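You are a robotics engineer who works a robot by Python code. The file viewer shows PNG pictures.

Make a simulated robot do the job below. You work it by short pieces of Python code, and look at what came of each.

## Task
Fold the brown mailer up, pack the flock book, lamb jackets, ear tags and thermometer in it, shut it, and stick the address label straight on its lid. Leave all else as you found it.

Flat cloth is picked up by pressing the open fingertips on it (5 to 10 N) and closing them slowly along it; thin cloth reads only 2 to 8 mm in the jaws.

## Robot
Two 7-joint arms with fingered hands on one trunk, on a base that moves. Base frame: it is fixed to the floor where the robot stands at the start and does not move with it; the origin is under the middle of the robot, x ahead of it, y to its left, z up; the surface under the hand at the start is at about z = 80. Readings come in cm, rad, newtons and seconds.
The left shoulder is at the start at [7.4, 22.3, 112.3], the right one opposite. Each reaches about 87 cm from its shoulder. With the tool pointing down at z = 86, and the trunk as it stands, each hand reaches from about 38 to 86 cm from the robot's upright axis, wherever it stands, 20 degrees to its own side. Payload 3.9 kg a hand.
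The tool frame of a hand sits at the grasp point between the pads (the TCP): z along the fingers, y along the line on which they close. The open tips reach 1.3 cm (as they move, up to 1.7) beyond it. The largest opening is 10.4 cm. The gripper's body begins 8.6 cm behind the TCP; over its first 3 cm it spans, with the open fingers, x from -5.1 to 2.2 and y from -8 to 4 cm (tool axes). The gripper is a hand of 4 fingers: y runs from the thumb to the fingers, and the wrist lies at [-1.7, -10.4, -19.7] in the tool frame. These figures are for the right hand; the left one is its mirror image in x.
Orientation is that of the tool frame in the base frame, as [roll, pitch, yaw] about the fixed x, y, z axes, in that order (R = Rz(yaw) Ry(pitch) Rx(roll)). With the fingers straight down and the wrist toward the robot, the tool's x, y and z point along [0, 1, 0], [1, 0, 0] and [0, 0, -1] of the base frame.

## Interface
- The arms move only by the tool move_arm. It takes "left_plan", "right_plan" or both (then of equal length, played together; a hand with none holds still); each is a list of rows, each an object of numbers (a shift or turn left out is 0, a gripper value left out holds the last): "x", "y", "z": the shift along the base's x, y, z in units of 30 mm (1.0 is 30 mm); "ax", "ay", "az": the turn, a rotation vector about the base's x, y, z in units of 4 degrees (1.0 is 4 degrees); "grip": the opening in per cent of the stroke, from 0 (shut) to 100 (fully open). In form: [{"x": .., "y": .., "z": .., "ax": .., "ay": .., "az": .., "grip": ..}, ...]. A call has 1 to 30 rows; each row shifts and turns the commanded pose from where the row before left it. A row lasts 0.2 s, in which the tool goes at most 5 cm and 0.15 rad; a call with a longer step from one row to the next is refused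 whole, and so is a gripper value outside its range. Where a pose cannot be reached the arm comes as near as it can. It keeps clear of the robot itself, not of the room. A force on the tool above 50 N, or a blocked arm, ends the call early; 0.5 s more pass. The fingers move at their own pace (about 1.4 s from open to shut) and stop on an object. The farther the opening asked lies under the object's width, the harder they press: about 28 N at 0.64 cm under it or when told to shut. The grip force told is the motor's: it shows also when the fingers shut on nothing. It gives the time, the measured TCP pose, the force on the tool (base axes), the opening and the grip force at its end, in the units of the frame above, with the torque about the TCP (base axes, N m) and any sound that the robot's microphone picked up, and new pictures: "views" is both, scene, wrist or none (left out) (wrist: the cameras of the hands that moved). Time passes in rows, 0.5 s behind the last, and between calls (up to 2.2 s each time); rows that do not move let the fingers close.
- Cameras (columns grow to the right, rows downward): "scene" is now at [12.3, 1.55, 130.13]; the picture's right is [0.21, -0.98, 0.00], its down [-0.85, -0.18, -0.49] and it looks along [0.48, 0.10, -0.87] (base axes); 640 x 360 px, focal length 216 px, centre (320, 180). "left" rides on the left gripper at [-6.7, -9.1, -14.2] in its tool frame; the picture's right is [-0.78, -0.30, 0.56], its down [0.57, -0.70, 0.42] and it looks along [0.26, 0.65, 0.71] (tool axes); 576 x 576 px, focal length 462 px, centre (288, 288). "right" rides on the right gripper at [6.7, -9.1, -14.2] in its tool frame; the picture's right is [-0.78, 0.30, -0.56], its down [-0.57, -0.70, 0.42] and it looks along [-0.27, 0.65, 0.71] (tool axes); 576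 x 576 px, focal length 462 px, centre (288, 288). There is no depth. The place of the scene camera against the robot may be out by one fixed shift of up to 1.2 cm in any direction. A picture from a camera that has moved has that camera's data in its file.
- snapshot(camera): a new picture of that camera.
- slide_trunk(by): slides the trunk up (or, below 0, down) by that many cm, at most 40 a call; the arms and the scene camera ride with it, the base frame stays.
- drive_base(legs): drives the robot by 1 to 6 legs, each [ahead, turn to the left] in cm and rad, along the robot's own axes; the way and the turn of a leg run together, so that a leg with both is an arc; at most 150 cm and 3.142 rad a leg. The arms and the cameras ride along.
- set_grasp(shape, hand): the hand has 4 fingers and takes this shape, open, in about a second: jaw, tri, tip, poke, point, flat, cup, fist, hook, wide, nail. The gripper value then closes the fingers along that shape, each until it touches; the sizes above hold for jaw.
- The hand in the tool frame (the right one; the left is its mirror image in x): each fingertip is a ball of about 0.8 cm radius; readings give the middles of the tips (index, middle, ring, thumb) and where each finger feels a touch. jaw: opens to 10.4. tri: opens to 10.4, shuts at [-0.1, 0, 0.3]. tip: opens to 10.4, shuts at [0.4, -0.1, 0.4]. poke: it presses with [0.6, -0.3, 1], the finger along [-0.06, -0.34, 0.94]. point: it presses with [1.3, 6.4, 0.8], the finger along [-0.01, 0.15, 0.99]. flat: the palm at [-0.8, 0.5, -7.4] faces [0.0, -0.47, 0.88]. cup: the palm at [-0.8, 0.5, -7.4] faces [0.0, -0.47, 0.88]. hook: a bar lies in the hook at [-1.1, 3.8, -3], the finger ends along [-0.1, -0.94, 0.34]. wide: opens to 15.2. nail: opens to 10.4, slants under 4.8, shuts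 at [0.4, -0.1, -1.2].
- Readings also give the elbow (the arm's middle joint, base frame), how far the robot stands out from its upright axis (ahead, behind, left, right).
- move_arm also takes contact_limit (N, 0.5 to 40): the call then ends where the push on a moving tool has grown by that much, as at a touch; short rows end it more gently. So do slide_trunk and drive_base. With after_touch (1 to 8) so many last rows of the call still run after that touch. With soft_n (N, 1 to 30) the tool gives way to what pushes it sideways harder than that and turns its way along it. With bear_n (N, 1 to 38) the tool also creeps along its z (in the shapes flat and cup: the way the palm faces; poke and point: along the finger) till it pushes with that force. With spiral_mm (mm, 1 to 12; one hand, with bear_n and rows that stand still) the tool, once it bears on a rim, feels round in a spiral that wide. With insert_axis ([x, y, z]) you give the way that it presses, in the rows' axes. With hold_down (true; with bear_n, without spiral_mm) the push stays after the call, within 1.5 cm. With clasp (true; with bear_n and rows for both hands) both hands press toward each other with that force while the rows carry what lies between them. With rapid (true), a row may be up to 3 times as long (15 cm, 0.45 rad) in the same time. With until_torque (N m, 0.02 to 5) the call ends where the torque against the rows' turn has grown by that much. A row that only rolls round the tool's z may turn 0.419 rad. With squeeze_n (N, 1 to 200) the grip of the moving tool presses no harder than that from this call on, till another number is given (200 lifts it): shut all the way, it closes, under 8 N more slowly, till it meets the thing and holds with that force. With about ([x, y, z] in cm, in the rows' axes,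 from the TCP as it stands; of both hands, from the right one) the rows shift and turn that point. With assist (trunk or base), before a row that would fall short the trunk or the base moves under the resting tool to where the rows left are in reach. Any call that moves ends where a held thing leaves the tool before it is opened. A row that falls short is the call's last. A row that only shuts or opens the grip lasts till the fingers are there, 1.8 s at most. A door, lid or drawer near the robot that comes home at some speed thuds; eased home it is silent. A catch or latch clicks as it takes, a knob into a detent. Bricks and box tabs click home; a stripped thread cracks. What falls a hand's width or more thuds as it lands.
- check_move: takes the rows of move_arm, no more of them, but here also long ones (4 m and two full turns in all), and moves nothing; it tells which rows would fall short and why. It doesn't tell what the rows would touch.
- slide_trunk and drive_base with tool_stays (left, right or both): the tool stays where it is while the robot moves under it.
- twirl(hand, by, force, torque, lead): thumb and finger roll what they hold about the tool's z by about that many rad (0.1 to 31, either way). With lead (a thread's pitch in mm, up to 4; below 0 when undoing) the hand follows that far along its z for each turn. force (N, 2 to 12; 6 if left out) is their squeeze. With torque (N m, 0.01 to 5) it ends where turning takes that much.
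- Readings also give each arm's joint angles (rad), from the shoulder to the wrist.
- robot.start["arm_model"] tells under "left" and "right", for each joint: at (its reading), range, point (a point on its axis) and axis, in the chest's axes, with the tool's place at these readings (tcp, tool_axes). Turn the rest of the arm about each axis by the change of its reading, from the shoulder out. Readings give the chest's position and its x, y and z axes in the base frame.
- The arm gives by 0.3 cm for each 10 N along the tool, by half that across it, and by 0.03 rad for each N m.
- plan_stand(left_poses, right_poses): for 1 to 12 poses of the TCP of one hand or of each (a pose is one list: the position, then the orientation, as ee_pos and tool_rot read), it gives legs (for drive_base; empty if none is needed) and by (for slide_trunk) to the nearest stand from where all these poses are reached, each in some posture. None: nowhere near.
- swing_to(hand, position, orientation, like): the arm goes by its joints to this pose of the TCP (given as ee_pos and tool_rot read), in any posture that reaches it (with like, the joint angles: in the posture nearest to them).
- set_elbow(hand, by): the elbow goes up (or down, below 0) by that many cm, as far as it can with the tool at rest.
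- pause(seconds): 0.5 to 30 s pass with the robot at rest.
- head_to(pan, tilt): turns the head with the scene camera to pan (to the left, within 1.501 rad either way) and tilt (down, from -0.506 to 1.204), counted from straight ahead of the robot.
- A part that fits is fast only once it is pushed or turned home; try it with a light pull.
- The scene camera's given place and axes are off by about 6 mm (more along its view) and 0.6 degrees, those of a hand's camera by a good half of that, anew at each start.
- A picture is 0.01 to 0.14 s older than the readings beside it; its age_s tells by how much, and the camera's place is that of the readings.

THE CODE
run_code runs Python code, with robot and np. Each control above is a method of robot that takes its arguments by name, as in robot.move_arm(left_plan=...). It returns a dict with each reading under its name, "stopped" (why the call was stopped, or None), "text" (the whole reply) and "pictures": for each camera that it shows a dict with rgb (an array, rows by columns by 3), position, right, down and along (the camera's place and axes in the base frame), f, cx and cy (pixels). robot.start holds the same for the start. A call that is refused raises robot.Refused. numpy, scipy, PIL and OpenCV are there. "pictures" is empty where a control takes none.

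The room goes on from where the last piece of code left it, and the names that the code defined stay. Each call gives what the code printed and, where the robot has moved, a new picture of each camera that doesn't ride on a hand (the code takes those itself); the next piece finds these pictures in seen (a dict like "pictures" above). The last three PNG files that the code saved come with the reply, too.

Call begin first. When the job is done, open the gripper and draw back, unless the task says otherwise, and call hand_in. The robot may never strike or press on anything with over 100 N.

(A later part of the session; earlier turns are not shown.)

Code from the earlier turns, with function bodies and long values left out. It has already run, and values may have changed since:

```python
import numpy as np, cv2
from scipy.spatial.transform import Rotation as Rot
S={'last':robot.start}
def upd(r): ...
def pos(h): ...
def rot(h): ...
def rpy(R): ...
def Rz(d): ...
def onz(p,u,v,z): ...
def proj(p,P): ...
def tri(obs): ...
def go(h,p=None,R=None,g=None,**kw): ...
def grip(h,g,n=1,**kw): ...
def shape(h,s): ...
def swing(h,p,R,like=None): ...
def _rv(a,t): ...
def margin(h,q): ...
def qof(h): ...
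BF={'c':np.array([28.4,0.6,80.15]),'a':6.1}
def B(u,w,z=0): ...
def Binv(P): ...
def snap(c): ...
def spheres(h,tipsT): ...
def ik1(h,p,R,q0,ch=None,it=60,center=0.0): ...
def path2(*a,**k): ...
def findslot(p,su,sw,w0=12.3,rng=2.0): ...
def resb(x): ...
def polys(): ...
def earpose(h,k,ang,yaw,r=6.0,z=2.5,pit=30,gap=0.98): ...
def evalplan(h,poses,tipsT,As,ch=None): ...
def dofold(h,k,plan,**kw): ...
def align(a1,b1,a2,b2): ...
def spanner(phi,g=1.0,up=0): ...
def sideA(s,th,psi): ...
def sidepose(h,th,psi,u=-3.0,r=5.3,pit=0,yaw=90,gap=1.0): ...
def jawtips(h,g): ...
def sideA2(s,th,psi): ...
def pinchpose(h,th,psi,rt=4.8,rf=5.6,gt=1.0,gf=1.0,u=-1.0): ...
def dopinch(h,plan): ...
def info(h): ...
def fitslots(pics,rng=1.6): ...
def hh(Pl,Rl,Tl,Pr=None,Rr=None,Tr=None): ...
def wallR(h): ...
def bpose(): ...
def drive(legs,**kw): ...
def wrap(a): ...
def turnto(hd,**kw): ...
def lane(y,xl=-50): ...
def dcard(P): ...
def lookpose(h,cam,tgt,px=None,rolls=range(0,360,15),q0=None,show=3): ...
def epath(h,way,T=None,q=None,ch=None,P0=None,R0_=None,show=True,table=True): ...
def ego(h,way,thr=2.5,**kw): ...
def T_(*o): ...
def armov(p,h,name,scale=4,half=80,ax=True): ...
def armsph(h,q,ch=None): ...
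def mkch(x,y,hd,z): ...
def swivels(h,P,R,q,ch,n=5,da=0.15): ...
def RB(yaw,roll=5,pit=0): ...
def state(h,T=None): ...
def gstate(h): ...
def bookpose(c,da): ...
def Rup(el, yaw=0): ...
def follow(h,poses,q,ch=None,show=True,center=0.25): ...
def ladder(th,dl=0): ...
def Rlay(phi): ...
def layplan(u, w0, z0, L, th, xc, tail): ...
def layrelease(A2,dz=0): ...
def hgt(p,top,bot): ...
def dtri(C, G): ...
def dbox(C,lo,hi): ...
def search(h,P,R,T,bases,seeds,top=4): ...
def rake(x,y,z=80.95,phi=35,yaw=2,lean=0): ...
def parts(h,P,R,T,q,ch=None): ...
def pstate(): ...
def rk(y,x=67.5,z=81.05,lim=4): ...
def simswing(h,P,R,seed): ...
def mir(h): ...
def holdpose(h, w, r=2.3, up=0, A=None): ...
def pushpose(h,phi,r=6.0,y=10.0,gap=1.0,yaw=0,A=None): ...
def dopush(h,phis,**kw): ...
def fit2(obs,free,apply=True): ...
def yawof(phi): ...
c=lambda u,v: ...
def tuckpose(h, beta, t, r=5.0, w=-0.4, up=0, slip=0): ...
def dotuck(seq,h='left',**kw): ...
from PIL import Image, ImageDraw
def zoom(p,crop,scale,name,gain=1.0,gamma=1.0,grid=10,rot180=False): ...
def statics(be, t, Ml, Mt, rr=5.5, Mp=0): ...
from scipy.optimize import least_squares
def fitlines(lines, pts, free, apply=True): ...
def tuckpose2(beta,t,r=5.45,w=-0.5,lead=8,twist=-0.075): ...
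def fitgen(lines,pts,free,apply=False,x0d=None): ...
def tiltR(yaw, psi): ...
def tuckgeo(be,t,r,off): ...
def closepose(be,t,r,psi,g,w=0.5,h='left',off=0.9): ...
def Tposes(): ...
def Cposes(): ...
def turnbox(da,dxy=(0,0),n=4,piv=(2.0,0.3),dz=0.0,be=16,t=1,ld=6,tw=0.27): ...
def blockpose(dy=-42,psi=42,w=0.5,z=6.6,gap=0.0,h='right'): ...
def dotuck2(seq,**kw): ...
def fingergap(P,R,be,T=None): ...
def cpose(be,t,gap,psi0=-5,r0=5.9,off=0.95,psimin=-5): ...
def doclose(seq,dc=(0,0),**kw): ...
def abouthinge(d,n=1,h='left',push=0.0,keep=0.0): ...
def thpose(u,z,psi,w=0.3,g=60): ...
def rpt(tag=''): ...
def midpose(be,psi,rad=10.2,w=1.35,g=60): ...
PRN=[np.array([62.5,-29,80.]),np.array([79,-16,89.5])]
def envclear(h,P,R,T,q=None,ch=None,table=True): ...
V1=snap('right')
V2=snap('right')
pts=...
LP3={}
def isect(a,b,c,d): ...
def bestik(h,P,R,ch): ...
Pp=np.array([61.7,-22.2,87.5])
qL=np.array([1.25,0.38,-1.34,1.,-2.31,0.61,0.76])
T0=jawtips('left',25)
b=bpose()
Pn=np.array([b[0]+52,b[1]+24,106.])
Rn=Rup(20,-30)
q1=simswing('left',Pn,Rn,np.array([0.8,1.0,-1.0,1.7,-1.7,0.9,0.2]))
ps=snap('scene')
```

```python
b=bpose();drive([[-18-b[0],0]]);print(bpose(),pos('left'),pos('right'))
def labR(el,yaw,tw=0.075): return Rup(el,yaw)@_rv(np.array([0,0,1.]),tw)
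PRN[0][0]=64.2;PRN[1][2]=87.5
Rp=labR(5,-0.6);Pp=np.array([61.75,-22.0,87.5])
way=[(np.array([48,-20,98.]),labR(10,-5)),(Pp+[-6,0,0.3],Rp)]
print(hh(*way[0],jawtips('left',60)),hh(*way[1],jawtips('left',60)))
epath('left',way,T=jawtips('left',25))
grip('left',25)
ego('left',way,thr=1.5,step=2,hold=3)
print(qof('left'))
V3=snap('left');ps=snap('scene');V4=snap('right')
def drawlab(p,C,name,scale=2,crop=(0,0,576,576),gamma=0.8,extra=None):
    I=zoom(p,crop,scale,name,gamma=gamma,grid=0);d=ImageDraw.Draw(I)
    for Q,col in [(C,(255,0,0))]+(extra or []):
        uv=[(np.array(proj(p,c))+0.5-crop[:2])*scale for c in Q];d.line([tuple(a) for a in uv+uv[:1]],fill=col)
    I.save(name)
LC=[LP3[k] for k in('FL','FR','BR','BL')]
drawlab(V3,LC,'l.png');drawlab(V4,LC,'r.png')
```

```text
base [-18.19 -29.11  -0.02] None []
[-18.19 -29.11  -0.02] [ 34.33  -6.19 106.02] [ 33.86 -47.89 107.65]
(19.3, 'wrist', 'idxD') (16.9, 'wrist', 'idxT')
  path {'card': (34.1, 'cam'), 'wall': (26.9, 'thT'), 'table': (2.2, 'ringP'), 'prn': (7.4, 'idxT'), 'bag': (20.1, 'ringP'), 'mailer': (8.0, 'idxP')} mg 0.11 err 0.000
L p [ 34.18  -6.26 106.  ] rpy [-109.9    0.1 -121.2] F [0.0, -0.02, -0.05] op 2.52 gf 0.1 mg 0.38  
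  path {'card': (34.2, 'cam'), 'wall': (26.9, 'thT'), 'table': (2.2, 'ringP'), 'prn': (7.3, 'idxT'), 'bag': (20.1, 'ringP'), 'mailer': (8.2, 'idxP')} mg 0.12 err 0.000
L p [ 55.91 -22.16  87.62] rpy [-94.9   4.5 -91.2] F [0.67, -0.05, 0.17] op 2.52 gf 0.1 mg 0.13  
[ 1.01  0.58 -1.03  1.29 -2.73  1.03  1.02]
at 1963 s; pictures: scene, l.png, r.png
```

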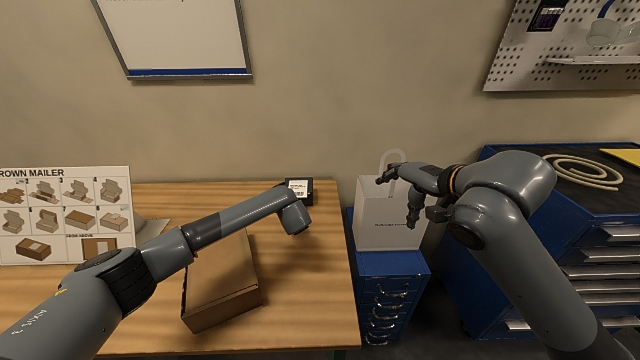

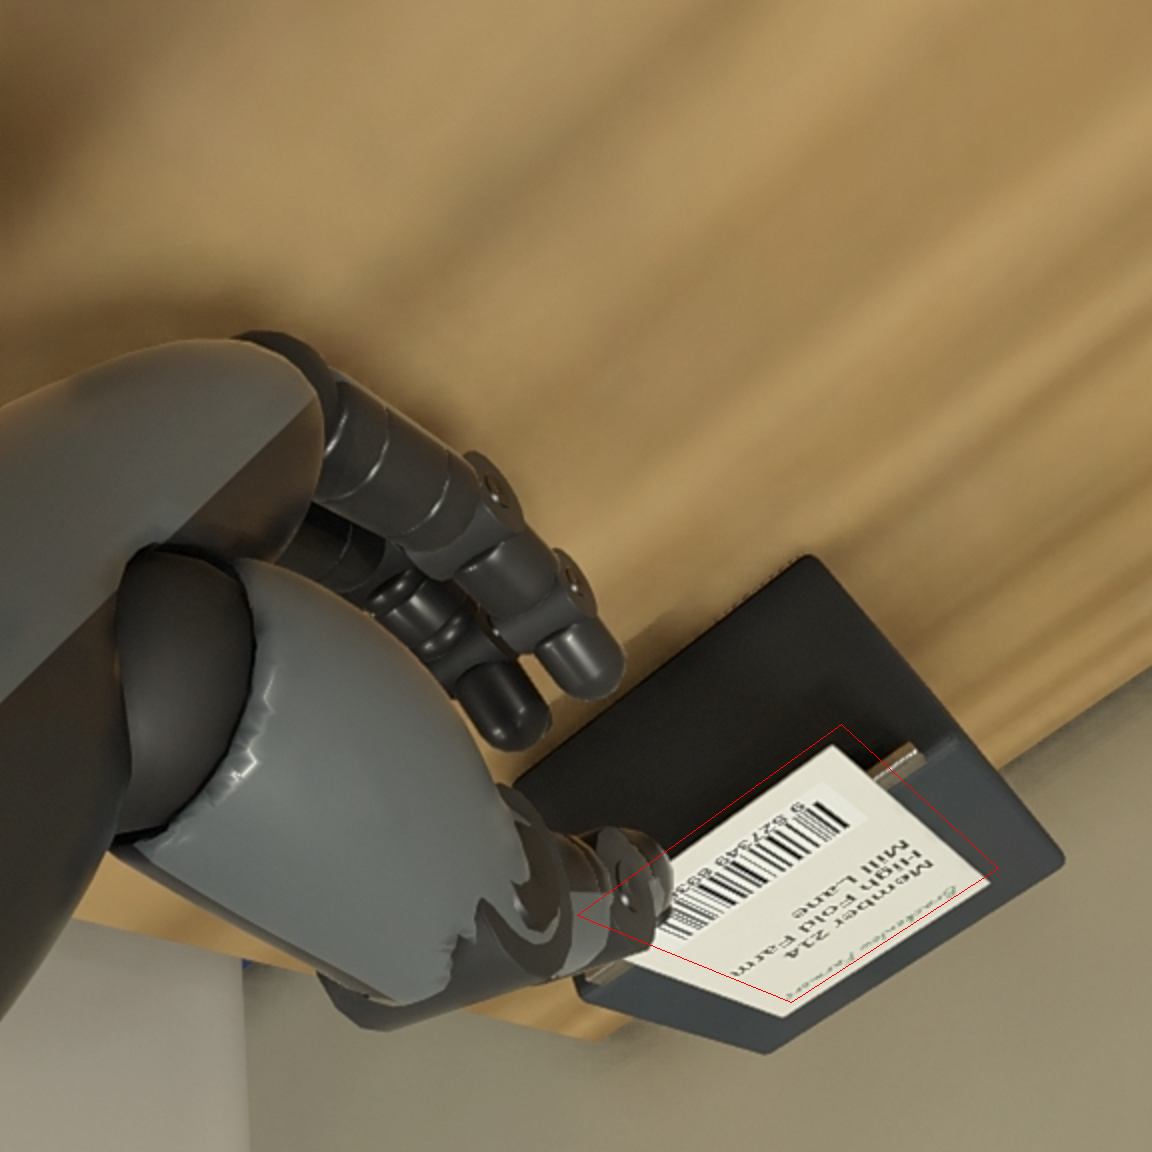

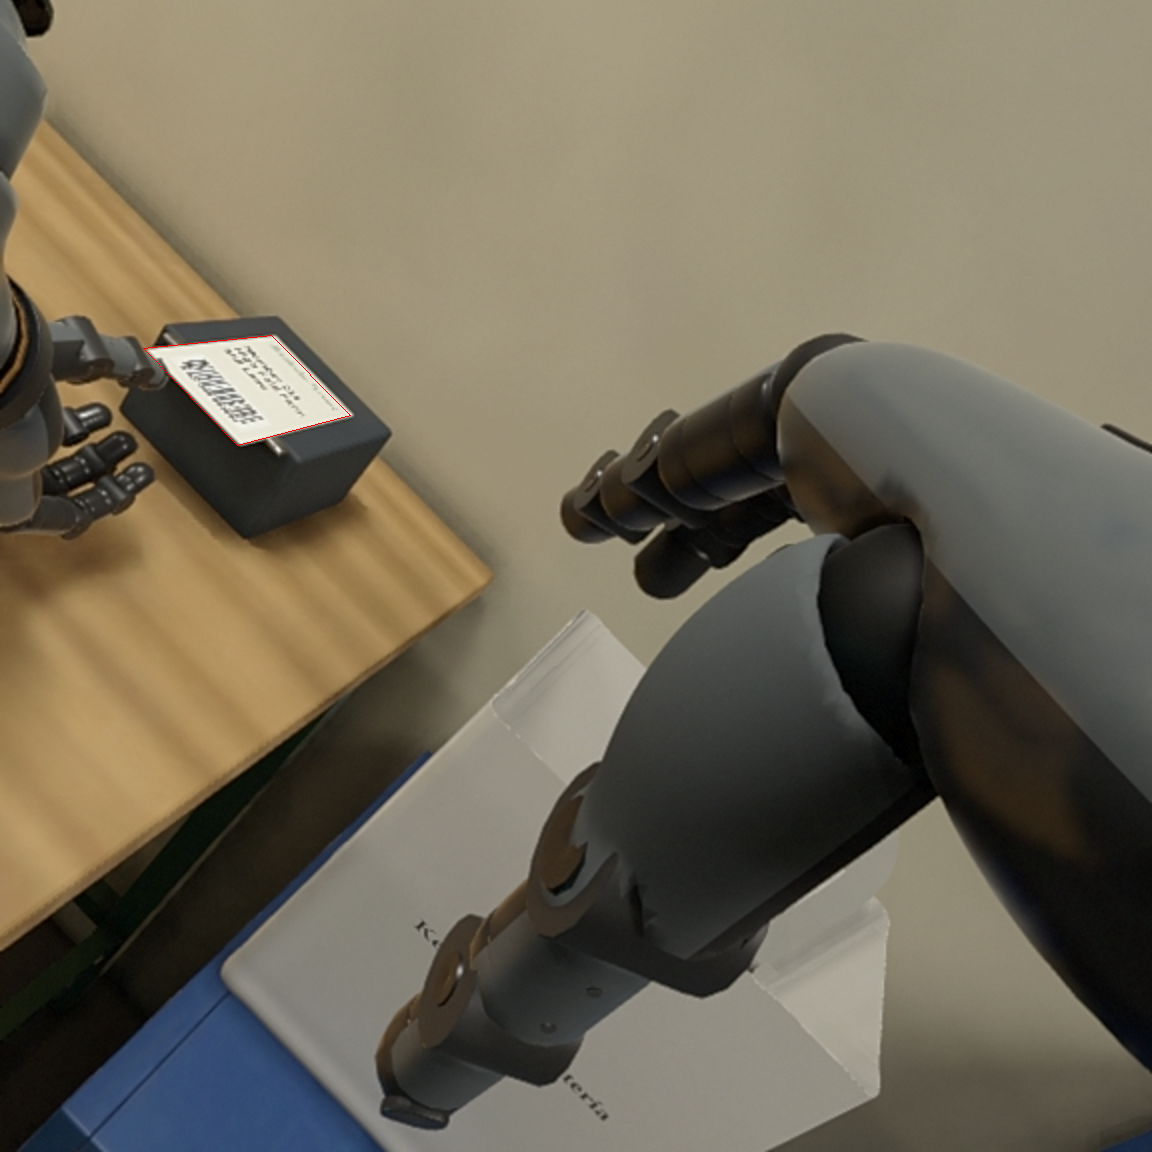

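```python
o3={'FL':(416.5,372.3),'BL':(495.5,441.5),'BR':(391.5,508.5)}
for k,uv in o3.items():
    print(k,LP3[k],tri([(V1,*pts[k][0]),(V2,*pts[k][1]),(V3,*uv)]),onz(V3,*uv,87.55))
def res_(x): return np.concatenate([np.array(proj(V3,LP3[k]+x))-np.array(uv) for k,uv in o3.items()])
s=least_squares(res_,np.zeros(3));print(s.x,np.round(s.fun,1))
print(S['last']['left_fingertips'],[np.round(np.array(proj(V3,pos('left')+rot('left')@np.array(t_)))*2,0) for t_ in S['last']['left_fingertips']])
print(epath('left',[(Pp,Rp)]))
```

```text
FL [ 60.97 -18.38  87.59] (array([ 60.89, -18.51,  87.75]), [0.21980711167931255, 0.18952954894373514, 0.2877161447756691]) [ 61.52 -18.85  87.55]
BL [ 72.23 -18.5   87.66] (array([ 72.06, -18.62,  87.84]), [0.14956166519350267, 0.19425374367073117, 0.29510192533236007]) [ 73.3  -19.    87.55]
BR [ 72.34 -26.09  87.58] (array([ 72.11, -26.17,  87.78]), [0.16156182746807876, 0.2203369755303551, 0.30338812809195076]) [ 73.13 -26.81  87.55]
[-0.   -0.4   0.27] [-0.5 -0.1  0.1  0.1  0.6 -0. ]
[[-0.8, 2.13, 0.45], [1.11, 2.14, 0.4], [3.12, 2.13, -0.02], [0.04, -2.16, 0.29]] [array([579., 646.]), array([506., 695.]), array([421., 740.]), array([609., 856.])]
  path {'card': (36.7, 'fore'), 'wall': (20.9, 'thT'), 'table': (1.9, 'ringP'), 'prn': (1.3, 'idxT'), 'bag': (19.2, 'wrist'), 'mailer': (10.8, 'cam')} mg 0.16 err 0.000
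(1.3, np.float64(8.529636855213477e-05), array([ 1.09,  0.44, -1.  ,  0.93, -2.66,  0.87,  0.87]))
at 1963 s; pictures: none, as the robot has not moved
```

```python
r=robot.set_elbow(hand='left',by=7);upd(r);print(qof('left'),pos('left'))
Pp=np.array([61.7,-22.3,87.62])
go('left',Pp+[-1.5,0,0],Rp,step=1,hold=2,quiet=True)
go('left',Pp,Rp,step=0.4,hold=3)
V3=snap('left');V4=snap('right')
drawlab(V3,LC,'l.png');zoom(V4,(0,130,230,300),5,'r.png',gamma=0.7,grid=0);print(qof('left'))
```

```text
[ 1.29  0.63 -1.45  1.26 -2.52  0.92  1.27] [ 55.91 -22.16  87.61]
L p [ 61.64 -22.42  87.71] rpy [-95.1   4.2 -91. ] F [0.1, 0.13, 0.46] op 2.52 gf 0.0 mg 0.45  
[ 1.29  0.48 -1.4   0.9  -2.41  0.78  1.06]
at 1967 s; pictures: scene, l.png, r.png
```

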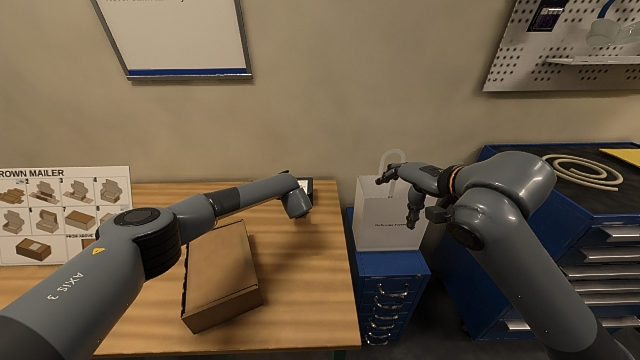

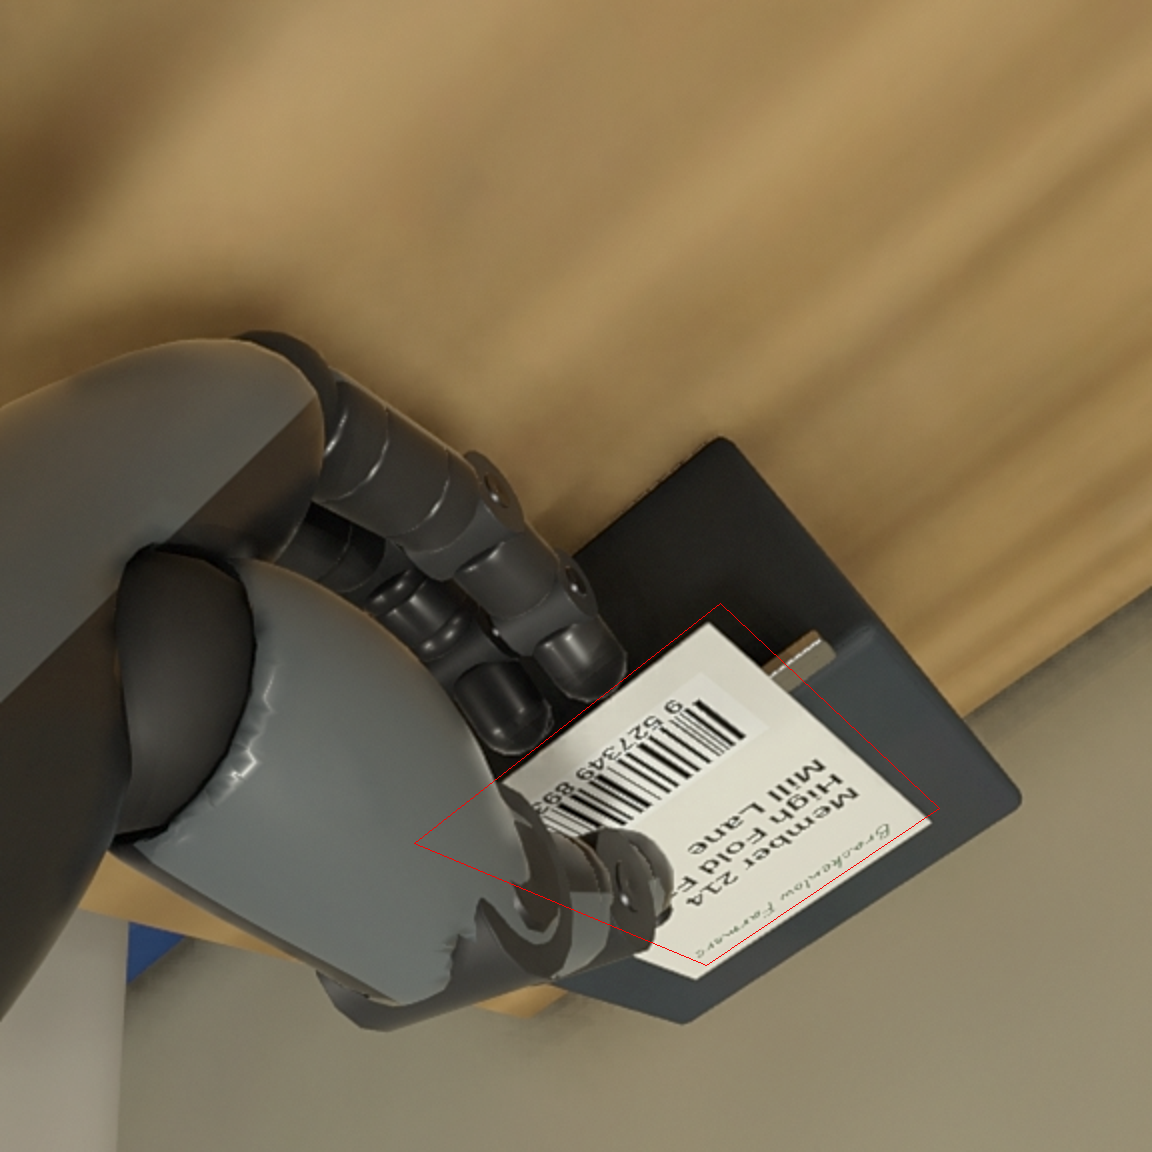

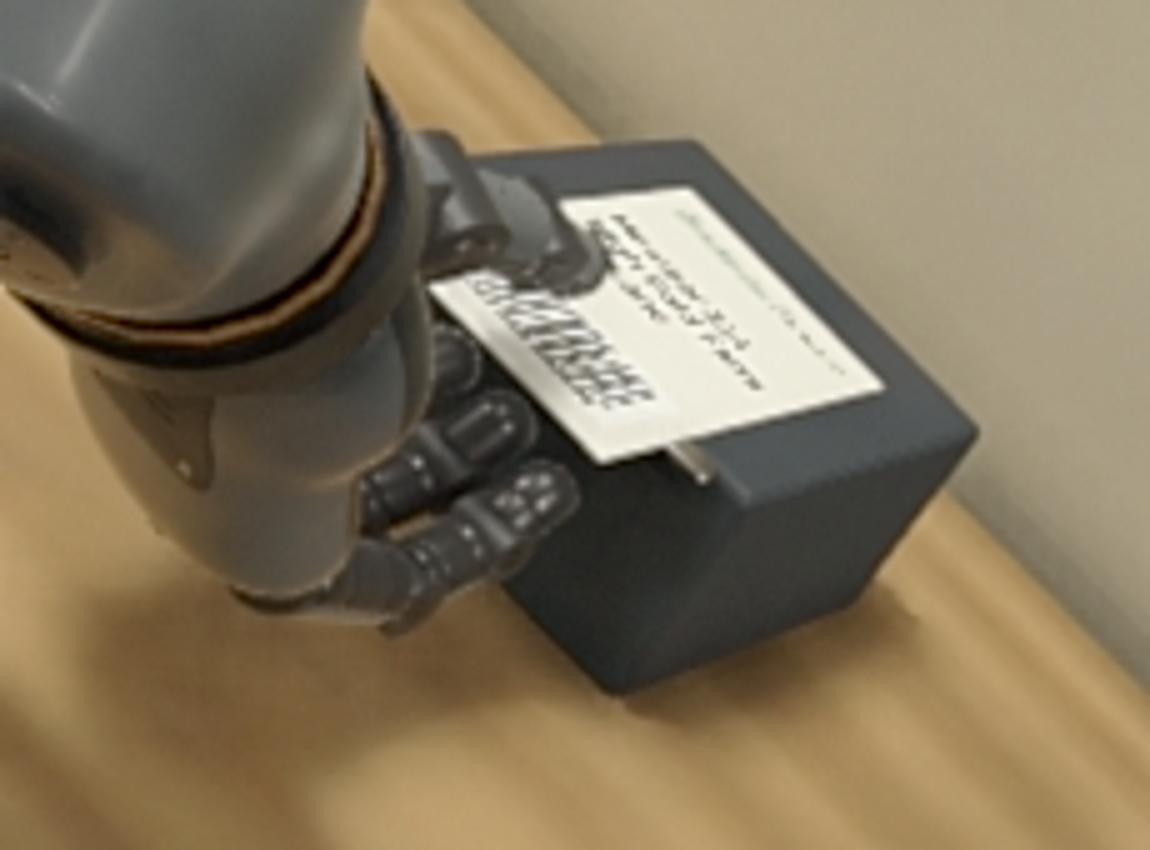

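```python
go('left',Pp+[0.3,0,0],Rp,step=0.3,hold=3)
grip('left',8,n=2);print(S['last']['left_mean force'],S['last'].get('left_touch'))
grip('left',0,n=3,squeeze_n=12);r=S['last'];print(r['left_mean force'],r['left_wrist_torque'],r['left_fingertips'],r.get('left_touch'))
V3=snap('left');V4=snap('right')
drawlab(V3,LC,'l.png');zoom(V4,(0,130,230,300),5,'r.png',gamma=0.7,grid=0)
```

```text
L p [ 61.87 -22.3   87.48] rpy [-94.9   4.6 -91.1] F [0.06, -0.09, 0.26] op 2.52 gf 0.0 mg 0.46  
L p [ 61.87 -22.31  87.49] rpy [-95.    4.6 -91. ] F [0.11, -0.21, -0.04] op 0.76 gf 0.0 mg 0.46  
[0.11, -0.21, -0.04] None
L p [ 61.84 -22.33  87.5 ] rpy [-94.9   4.6 -91. ] F [0.31, 0.01, -0.05] op 0.0 gf 11.5 mg 0.46 imrT 
[0.31, 0.01, -0.05] [0.01, -0.05, -0.04] [[-0.69, 0.72, 0.36], [1.16, 0.59, 0.3], [2.94, 0.4, 0.01], [0.03, -0.64, 0.21]] [[-0.86, 0.18, 0.31], [0.99, -0.08, 0.26], [2.92, -0.21, -0.02], [0.07, -0.04, 0.26]]
at 1970 s; pictures: scene, l.png, r.png
```

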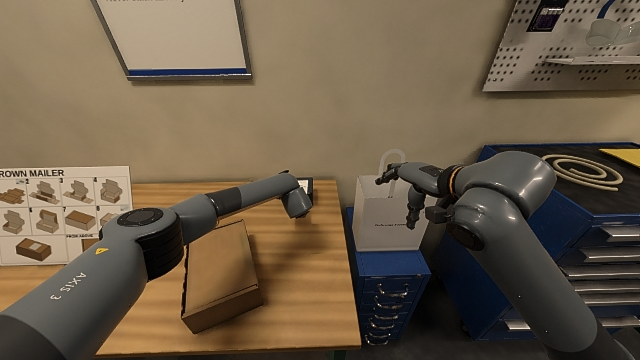

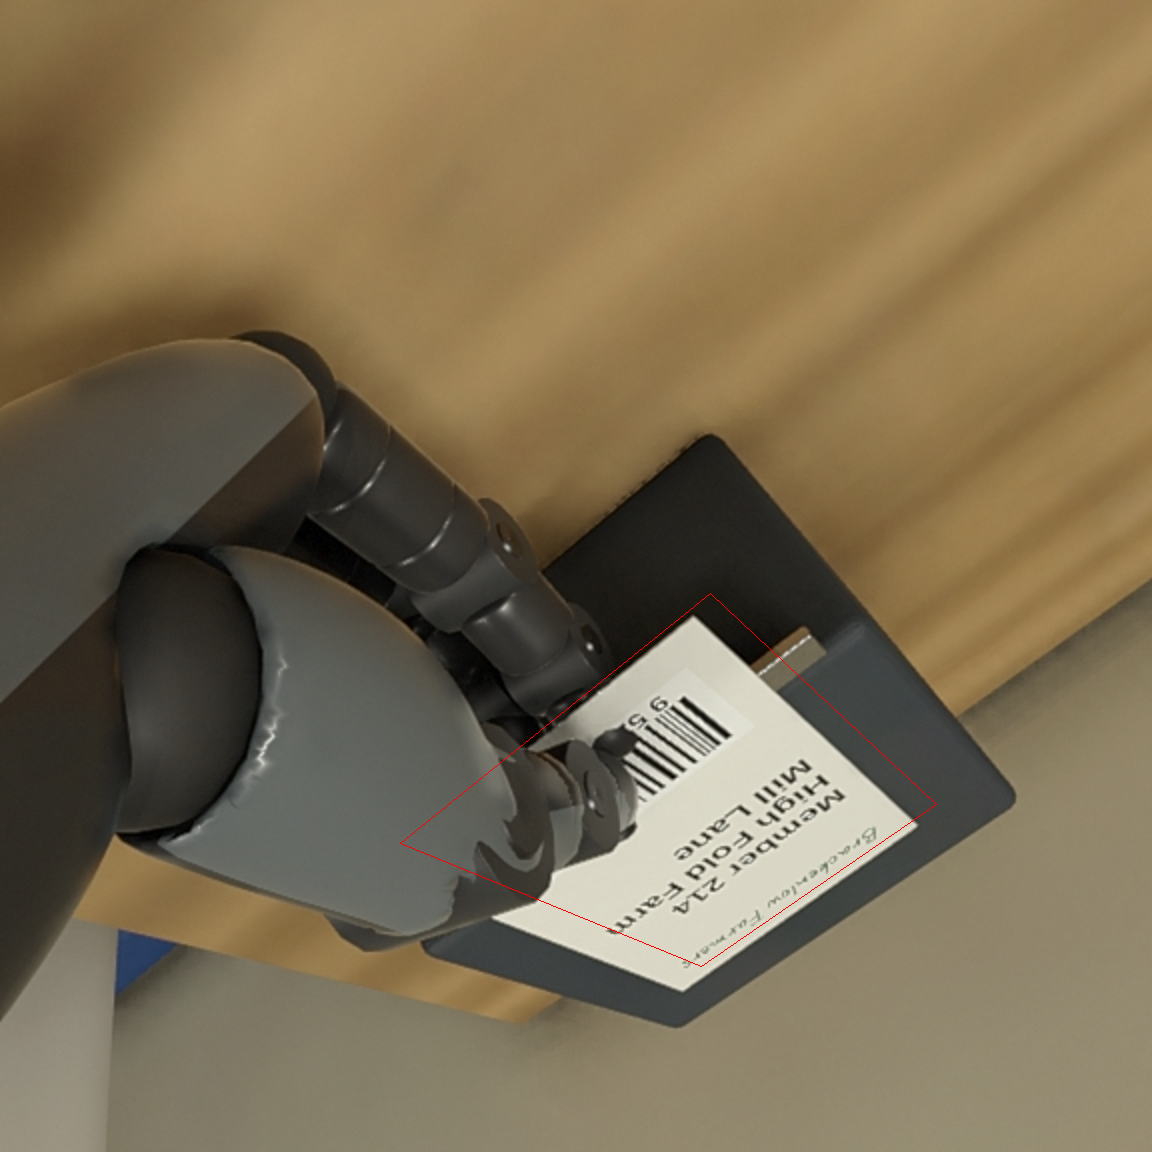

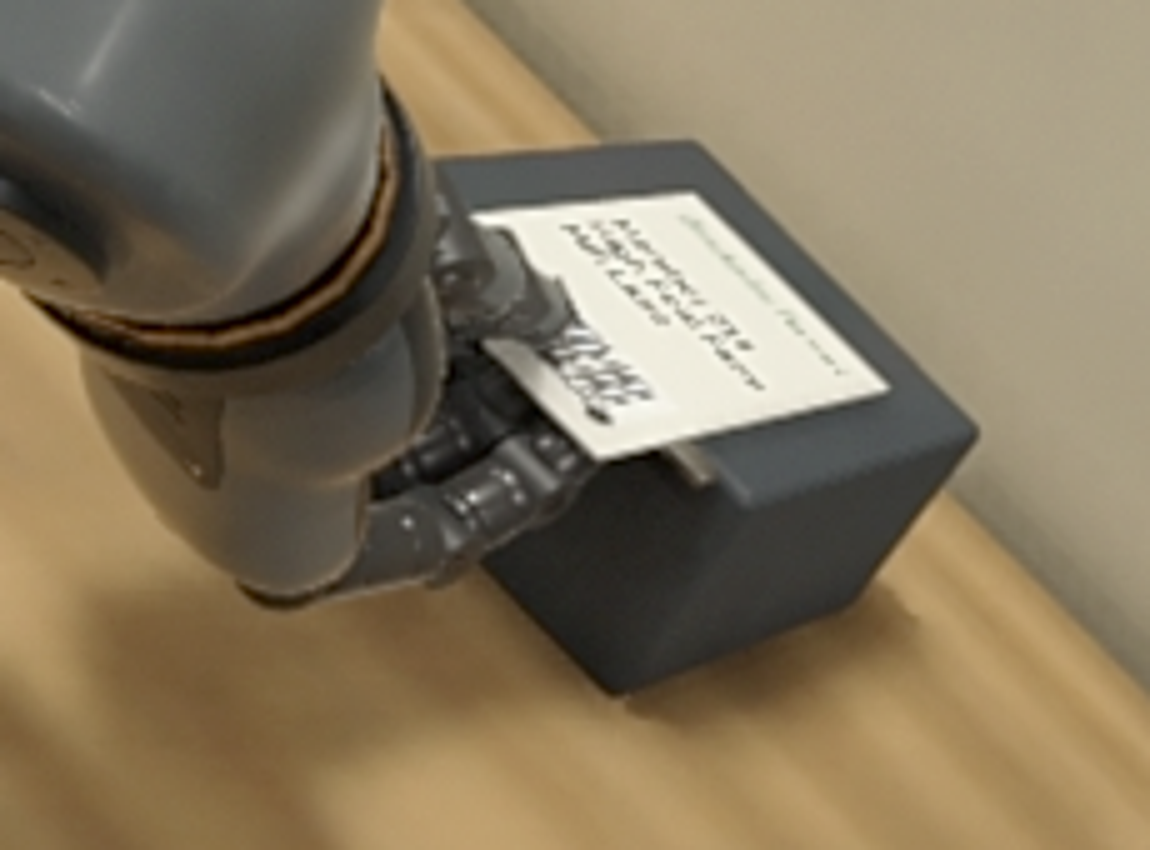

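```python
for d in ([-0.2,0,0.4],[-0.3,0,0.6],[-0.5,0,1.0],[-1,0,2.0]):
    go('left',pos('left')+d,Rp,step=0.25,hold=3,quiet=True);r=S['last'];print(pos('left'),r['left_mean force'],r['left_wrist_torque'],r['left_gripper_force'],[x is not None for x in (r.get('left_touch') or [])],[l for l in r['text'].split('\n') if 'heard' in l])
    if np.linalg.norm(r['left_mean force'])>5: break
V3=snap('left');V4=snap('right')
zoom(V3,(150,220,576,576),2.7,'l.png',gamma=0.8);zoom(V4,(0,100,230,300),5,'r.png',gamma=0.7)
```

```text
[ 61.65 -22.24  87.99] [-0.26, -0.22, -0.22] [0.0, 0.02, 0.02] 11.8 [True, True, True, True] []
[ 61.38 -22.37  88.63] [-0.17, 0.05, -0.26] [0.02, 0.0, 0.0] 11.6 [True, True, True, True] []
[ 61.01 -22.17  89.56] [-0.06, 0.25, 0.03] [-0.03, 0.0, -0.01] 12.0 [True, True, True, True] []
[ 59.78 -22.39  91.48] [0.31, 0.16, 0.0] [-0.02, 0.0, -0.01] 12.3 [True, True, True, True] []
at 1977 s; pictures: scene, l.png, r.png
```

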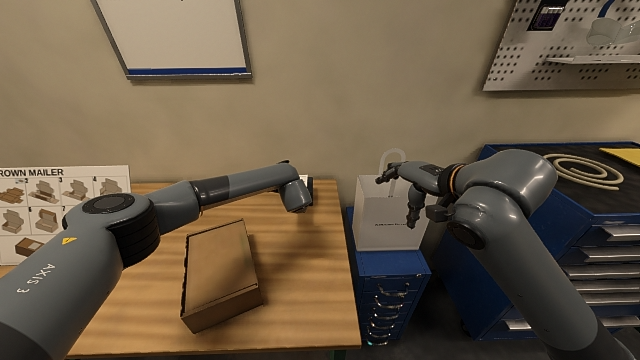

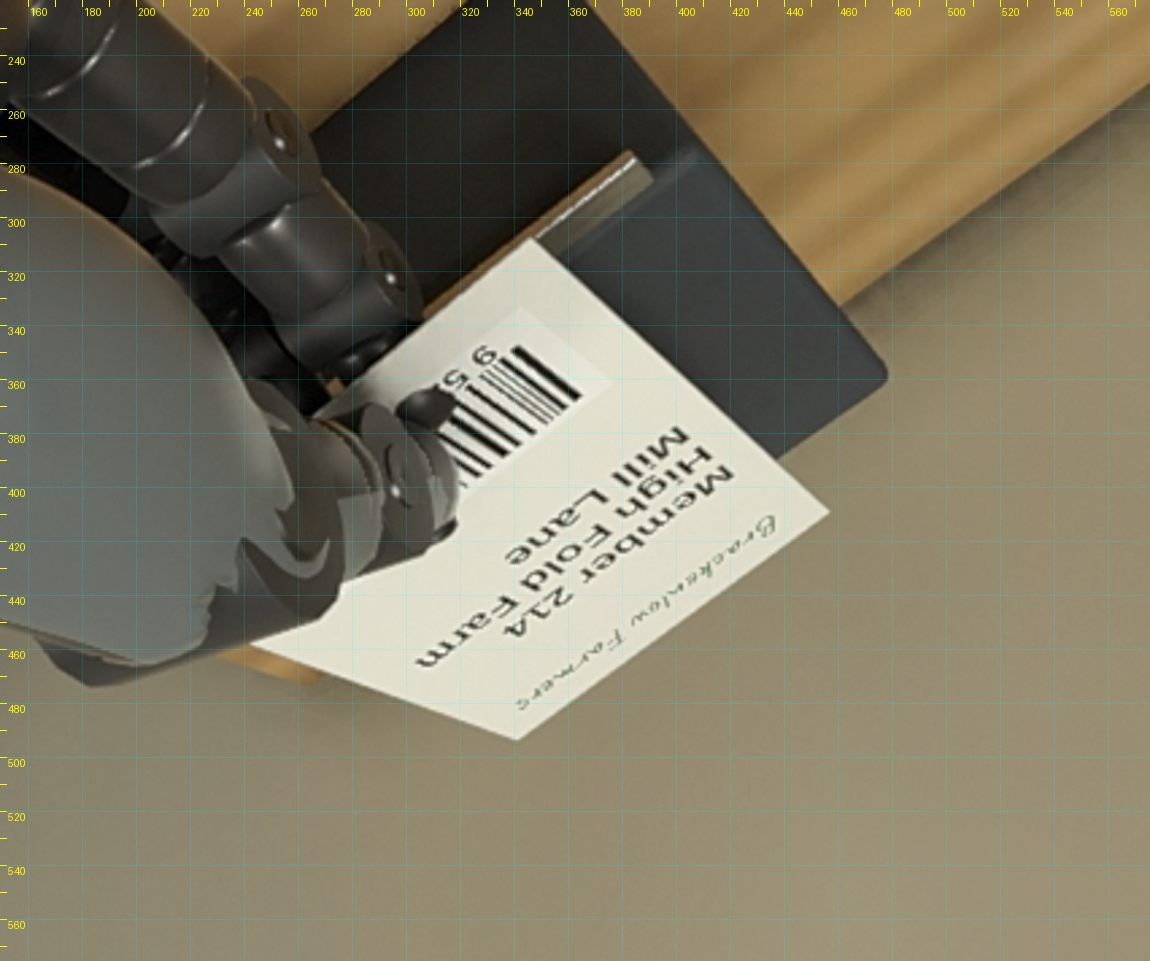

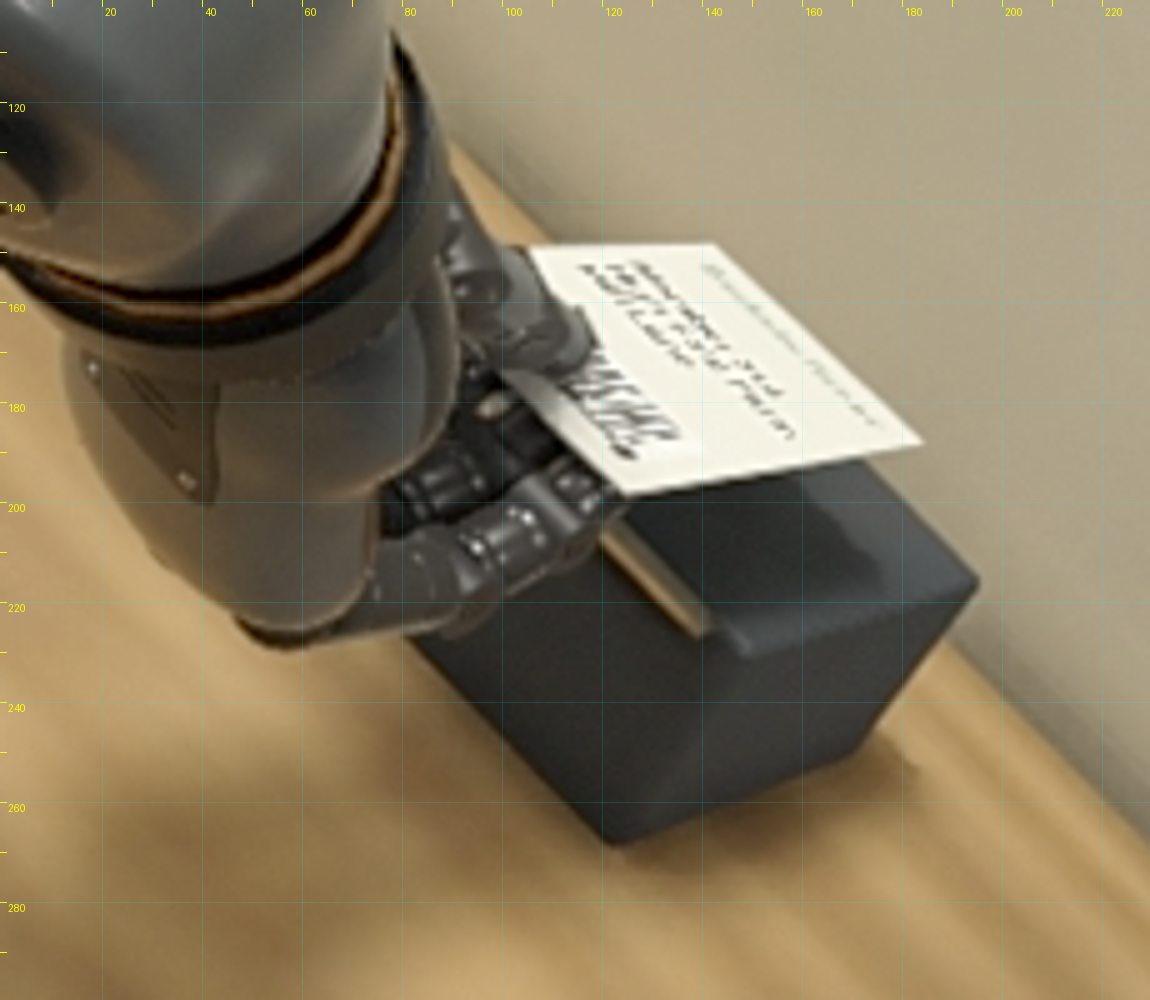

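```python
LW,LL=7.6,11.35
LK={'FL':(-LL/2,LW/2,0),'FR':(-LL/2,-LW/2,0),'BR':(LL/2,-LW/2,0),'BL':(LL/2,LW/2,0)}
def fitlabel(obsL,linesL,obsR,x0=None,linesR=[],wR=0.7,pinch=True):
    Ph,Rh=pos('left'),rot('left')
    def un(x): return x[:3],Rot.from_rotvec(x[3:6]).as_matrix()
    def res(x):
        c,R=un(x);o=[];W=lambda k:c+R@np.array(LK[k])
        for p,k,uv in obsL: o+=list(np.array(proj(p,W(k)))-uv)
        def ln(p,a,b,uv,off):
            a=np.array(proj(p,W(a)+off));b=np.array(proj(p,W(b)+off));d=(b-a)/np.linalg.norm(b-a);return d[0]*(uv[1]-a[1])-d[1]*(uv[0]-a[0])
        for p,a,b,uv in linesL: o.append(ln(p,a,b,uv,0))
        for p,k,uv in obsR: o+=list(wR*(np.array(proj(p,W(k)+x[6:9]))-uv))
        for p,a,b,uv in linesR: o.append(wR*ln(p,a,b,uv,x[6:9]))
        o+=list(x[6:9]/0.4)
        if pinch: o.append(((Ph+Rh@np.array([0.05,0,0.28])-c)@R[:,2])/0.15)
        return np.array(o)
    if x0 is None:
        R=Rh@LH[1];x0=np.r_[Ph+Rh@LH[0],Rot.from_matrix(R).as_rotvec(),0,0,0]
    s=least_squares(res,x0);c,R=un(s.x)
    print('c',np.round(c,2),'rpy',np.round(np.degrees(rpy(R)),1),'offR',np.round(s.x[6:9],2),'res',np.round(s.fun,1))
    return Rh.T@(c-Ph),Rh.T@R
LH=fitlabel([(V3,'FL',(346,307.5)),(V3,'BL',(457.3,409)),(V3,'BR',(341,493.7))],[(V3,'FR','BR',(242,457.5)),(V3,'FL','FR',(266,373))],[(V4,'FR',(124,198.8)),(V4,'BR',(184.5,188)),(V4,'BL',(142.5,148.5))],x0=np.r_[64.5,-22.4,91.5,0,0,0,0,0,0])
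print(LH)
```

```text
c [ 64.71 -22.84  91.58] rpy [-2.5  0.2 -1.4] offR [-0.14  0.24 -0.02] res [-0.2 -0.2 -0.2  0.3  0.2  0.   0.4  0.1  0.4 -0.3  0.1  0.5 -0.3 -0.  -0.4  0.6 -0.1 -0.9]
(array([ 0.36, -0.55,  4.91]), array([[ 0.01, -0.99, -0.12],
       [-0.08,  0.12, -0.99],
       [ 1.  ,  0.02, -0.08]]))
at 1977 s; pictures: none, as the robot has not moved
```

```python
def placepose(al,hover=0.0,uf=5.675,w=-2.0,zl=8.42,dyaw=0):
    Rl=Rz(BF['a']+dyaw)@_rv(np.array([0,1.,0]),np.radians(al));c=B(uf,w,zl+hover)-Rl@np.array([LL/2,0,0])
    Rh=Rl@LH[1].T;return c-Rh@LH[0],Rh
Tl=np.array(S['last']['left_fingertips'])
for al in (12,14,16,18,20):
    P,R=placepose(al);o=[]
    for n,c,r_ in spheres('left',Tl):
        b=Binv(P+R@c);d=float(dbox(b[None],[-8.7,-13.3,0],[8.5,13.3,8.45])[0]-r_)
        if d<1.2: o.append('%s %.1f(u%.1f)'%(n,d,b[0]))
    print(al,Binv(P),o)
P,R=placepose(18,hover=5)
way=[(np.array([52,-21,98.]),Rp),(np.array([42,-10,99.]),labR(14,-35)),(P,R)]
epath('left',way)
Rr=tiltR(40,20);Pr=B(4.4,-2,8.9)-Rr@np.array([0.6,-0.3,1.0])
q,e=ik1('right',Pr,Rr,qof('right'),center=0.3);print(Pr,q,e,margin('right',q),hh(*placepose(18),Tl,Pr,Rr,jawtips('right',0)))
```

```text
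12 [-4.73 -1.66 10.52] ['idxT 0.7(u-4.6)', 'idxD -0.8(u-6.6)', 'idxP -0.9(u-9.0)', 'midT 0.4(u-4.6)', 'midD -1.1(u-6.6)', 'midP -0.8(u-9.1)', 'ringT 0.5(u-4.9)', 'ringD -1.1(u-6.8)', 'ringP -0.8(u-9.1)']
14 [-4.65 -1.66 10.88] ['idxT 1.0(u-4.5)', 'idxD -0.4(u-6.6)', 'idxP -0.7(u-9.0)', 'midT 0.8(u-4.6)', 'midD -0.7(u-6.6)', 'midP -0.8(u-9.1)', 'ringT 0.9(u-4.8)', 'ringD -0.7(u-6.8)', 'ringP -0.8(u-9.1)']
16 [-4.56 -1.66 11.24] ['idxD 0.0(u-6.5)', 'idxP -0.2(u-9.0)', 'midT 1.2(u-4.5)', 'midD -0.2(u-6.6)', 'midP -0.5(u-9.0)', 'ringD -0.3(u-6.7)', 'ringP -0.6(u-9.1)']
18 [-4.45 -1.66 11.6 ] ['idxD 0.5(u-6.5)', 'idxP 0.3(u-8.9)', 'midD 0.2(u-6.6)', 'midP 0.0(u-9.0)', 'ringD 0.1(u-6.7)', 'ringP -0.2(u-9.1)']
20 [-4.34 -1.66 11.95] ['idxD 0.9(u-6.4)', 'idxP 0.8(u-8.9)', 'midD 0.6(u-6.5)', 'midP 0.5(u-9.0)', 'ringD 0.6(u-6.7)', 'ringP 0.3(u-9.0)']
  path {'card': (23.1, 'idxK'), 'wall': (25.7, 'thT'), 'table': (9.1, 'ringP'), 'prn': (7.9, 'midT'), 'bag': (20.0, 'ringP'), 'mailer': (4.6, 'ringP')} mg 0.48 err 0.000
[34.67 -7.61 90.09] [ 0.81  0.2  -1.18  1.66  0.09 -0.97  0.92] 6.920866333702547e-06 0.6024914485197126 (5.8, 'thT', 'idxD')
at 1977 s; pictures: none, as the robot has not moved
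```

```python
way[-1]=placepose(19,hover=4)
ego('left',way,thr=2.5,step=1.5,astep=0.08,hold=3)
shape('right','poke')
print(S['last']['right_fingertips'],qof('left'))
Rr=tiltR(40,20);Pv=B(4.4,-2,8.9)-Rr@np.array([0.6,-0.3,1.0])+np.array([-4,-12,9])
print(hh(pos('left'),rot('left'),Tl,Pv,Rr))
ego('right',[(np.array([32,-35,104.]),tiltR(30,20)),(Pv,Rr)],step=2,hold=3)
print(qof('right'))
V3=snap('left');V4=snap('right');ps=snap('scene')
def labcorners(): 
    Ph,Rh=pos('left'),rot('left');return [Ph+Rh@(LH[0]+LH[1]@np.array(LK[k])) for k in('FL','FR','BR','BL')]
def boxlines():
    return [([B(8.45,13.15,8.5),B(8.45,-13.15,8.5),B(-8.45,-13.15,8.5),B(-8.45,13.15,8.5)],(0,255,255)),([B(5.675,1.8,8.45),B(5.675,-5.8,8.45),B(-5.675,-5.8,8.45),B(-5.675,1.8,8.45)],(0,255,0))]
drawlab(V3,labcorners(),'l.png',extra=boxlines());drawlab(V4,labcorners(),'r.png',extra=boxlines());drawlab(ps,labcorners(),'s.png',scale=5,crop=(120,170,320,350),extra=boxlines())
```

```text
path {'card': (22.9, 'idxK'), 'wall': (25.7, 'thT'), 'table': (9.1, 'ringP'), 'prn': (7.9, 'midT'), 'bag': (20.0, 'ringP'), 'mailer': (3.9, 'ringP')} mg 0.48 err 0.000
L p [31.22  1.35 96.  ] rpy [-113.8    6.5 -159.1] F [-0.48, 0.04, 0.76] op 0.0 gf 12.1 mg 0.60 imrT 
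right poke [[0.59, -0.72, -0.01], [-1.07, -0.3, -4.08], [-3.01, -0.73, -5.08], [1.83, 0.36, -3.41]] ['left_touch: [[-0.78, 0.08, 0.32], [1.01, -0.16, 0.28], [2.89, -0.29, 0.05], [0.1, 0.02, 0.23]]']
[[0.59, -0.72, -0.01], [-1.07, -0.3, -4.08], [-3.01, -0.73, -5.08], [1.83, 0.36, -3.41]] [ 0.99  1.93 -1.46  1.92 -0.82  0.75 -1.41]
(17.9, 'thT', 'idxD')
  path {'card': (47.0, 'idxP'), 'wall': (47.1, 'ringP'), 'table': (18.0, 'idxT'), 'prn': (33.3, 'ringP'), 'bag': (18.6, 'ringP'), 'mailer': (10.7, 'idxT')} mg 0.02 err 0.000
R p [ 30.66 -19.87  98.96] rpy [159.7  -0.2 130.1] F [-0.19, 0.15, -0.05] op 0.0 gf 0.1 mg 0.31  
[ 0.55  0.38 -0.88  2.2   0.21 -1.26  0.6 ]
at 1989 s; pictures: scene, l.png, r.png, s.png
```

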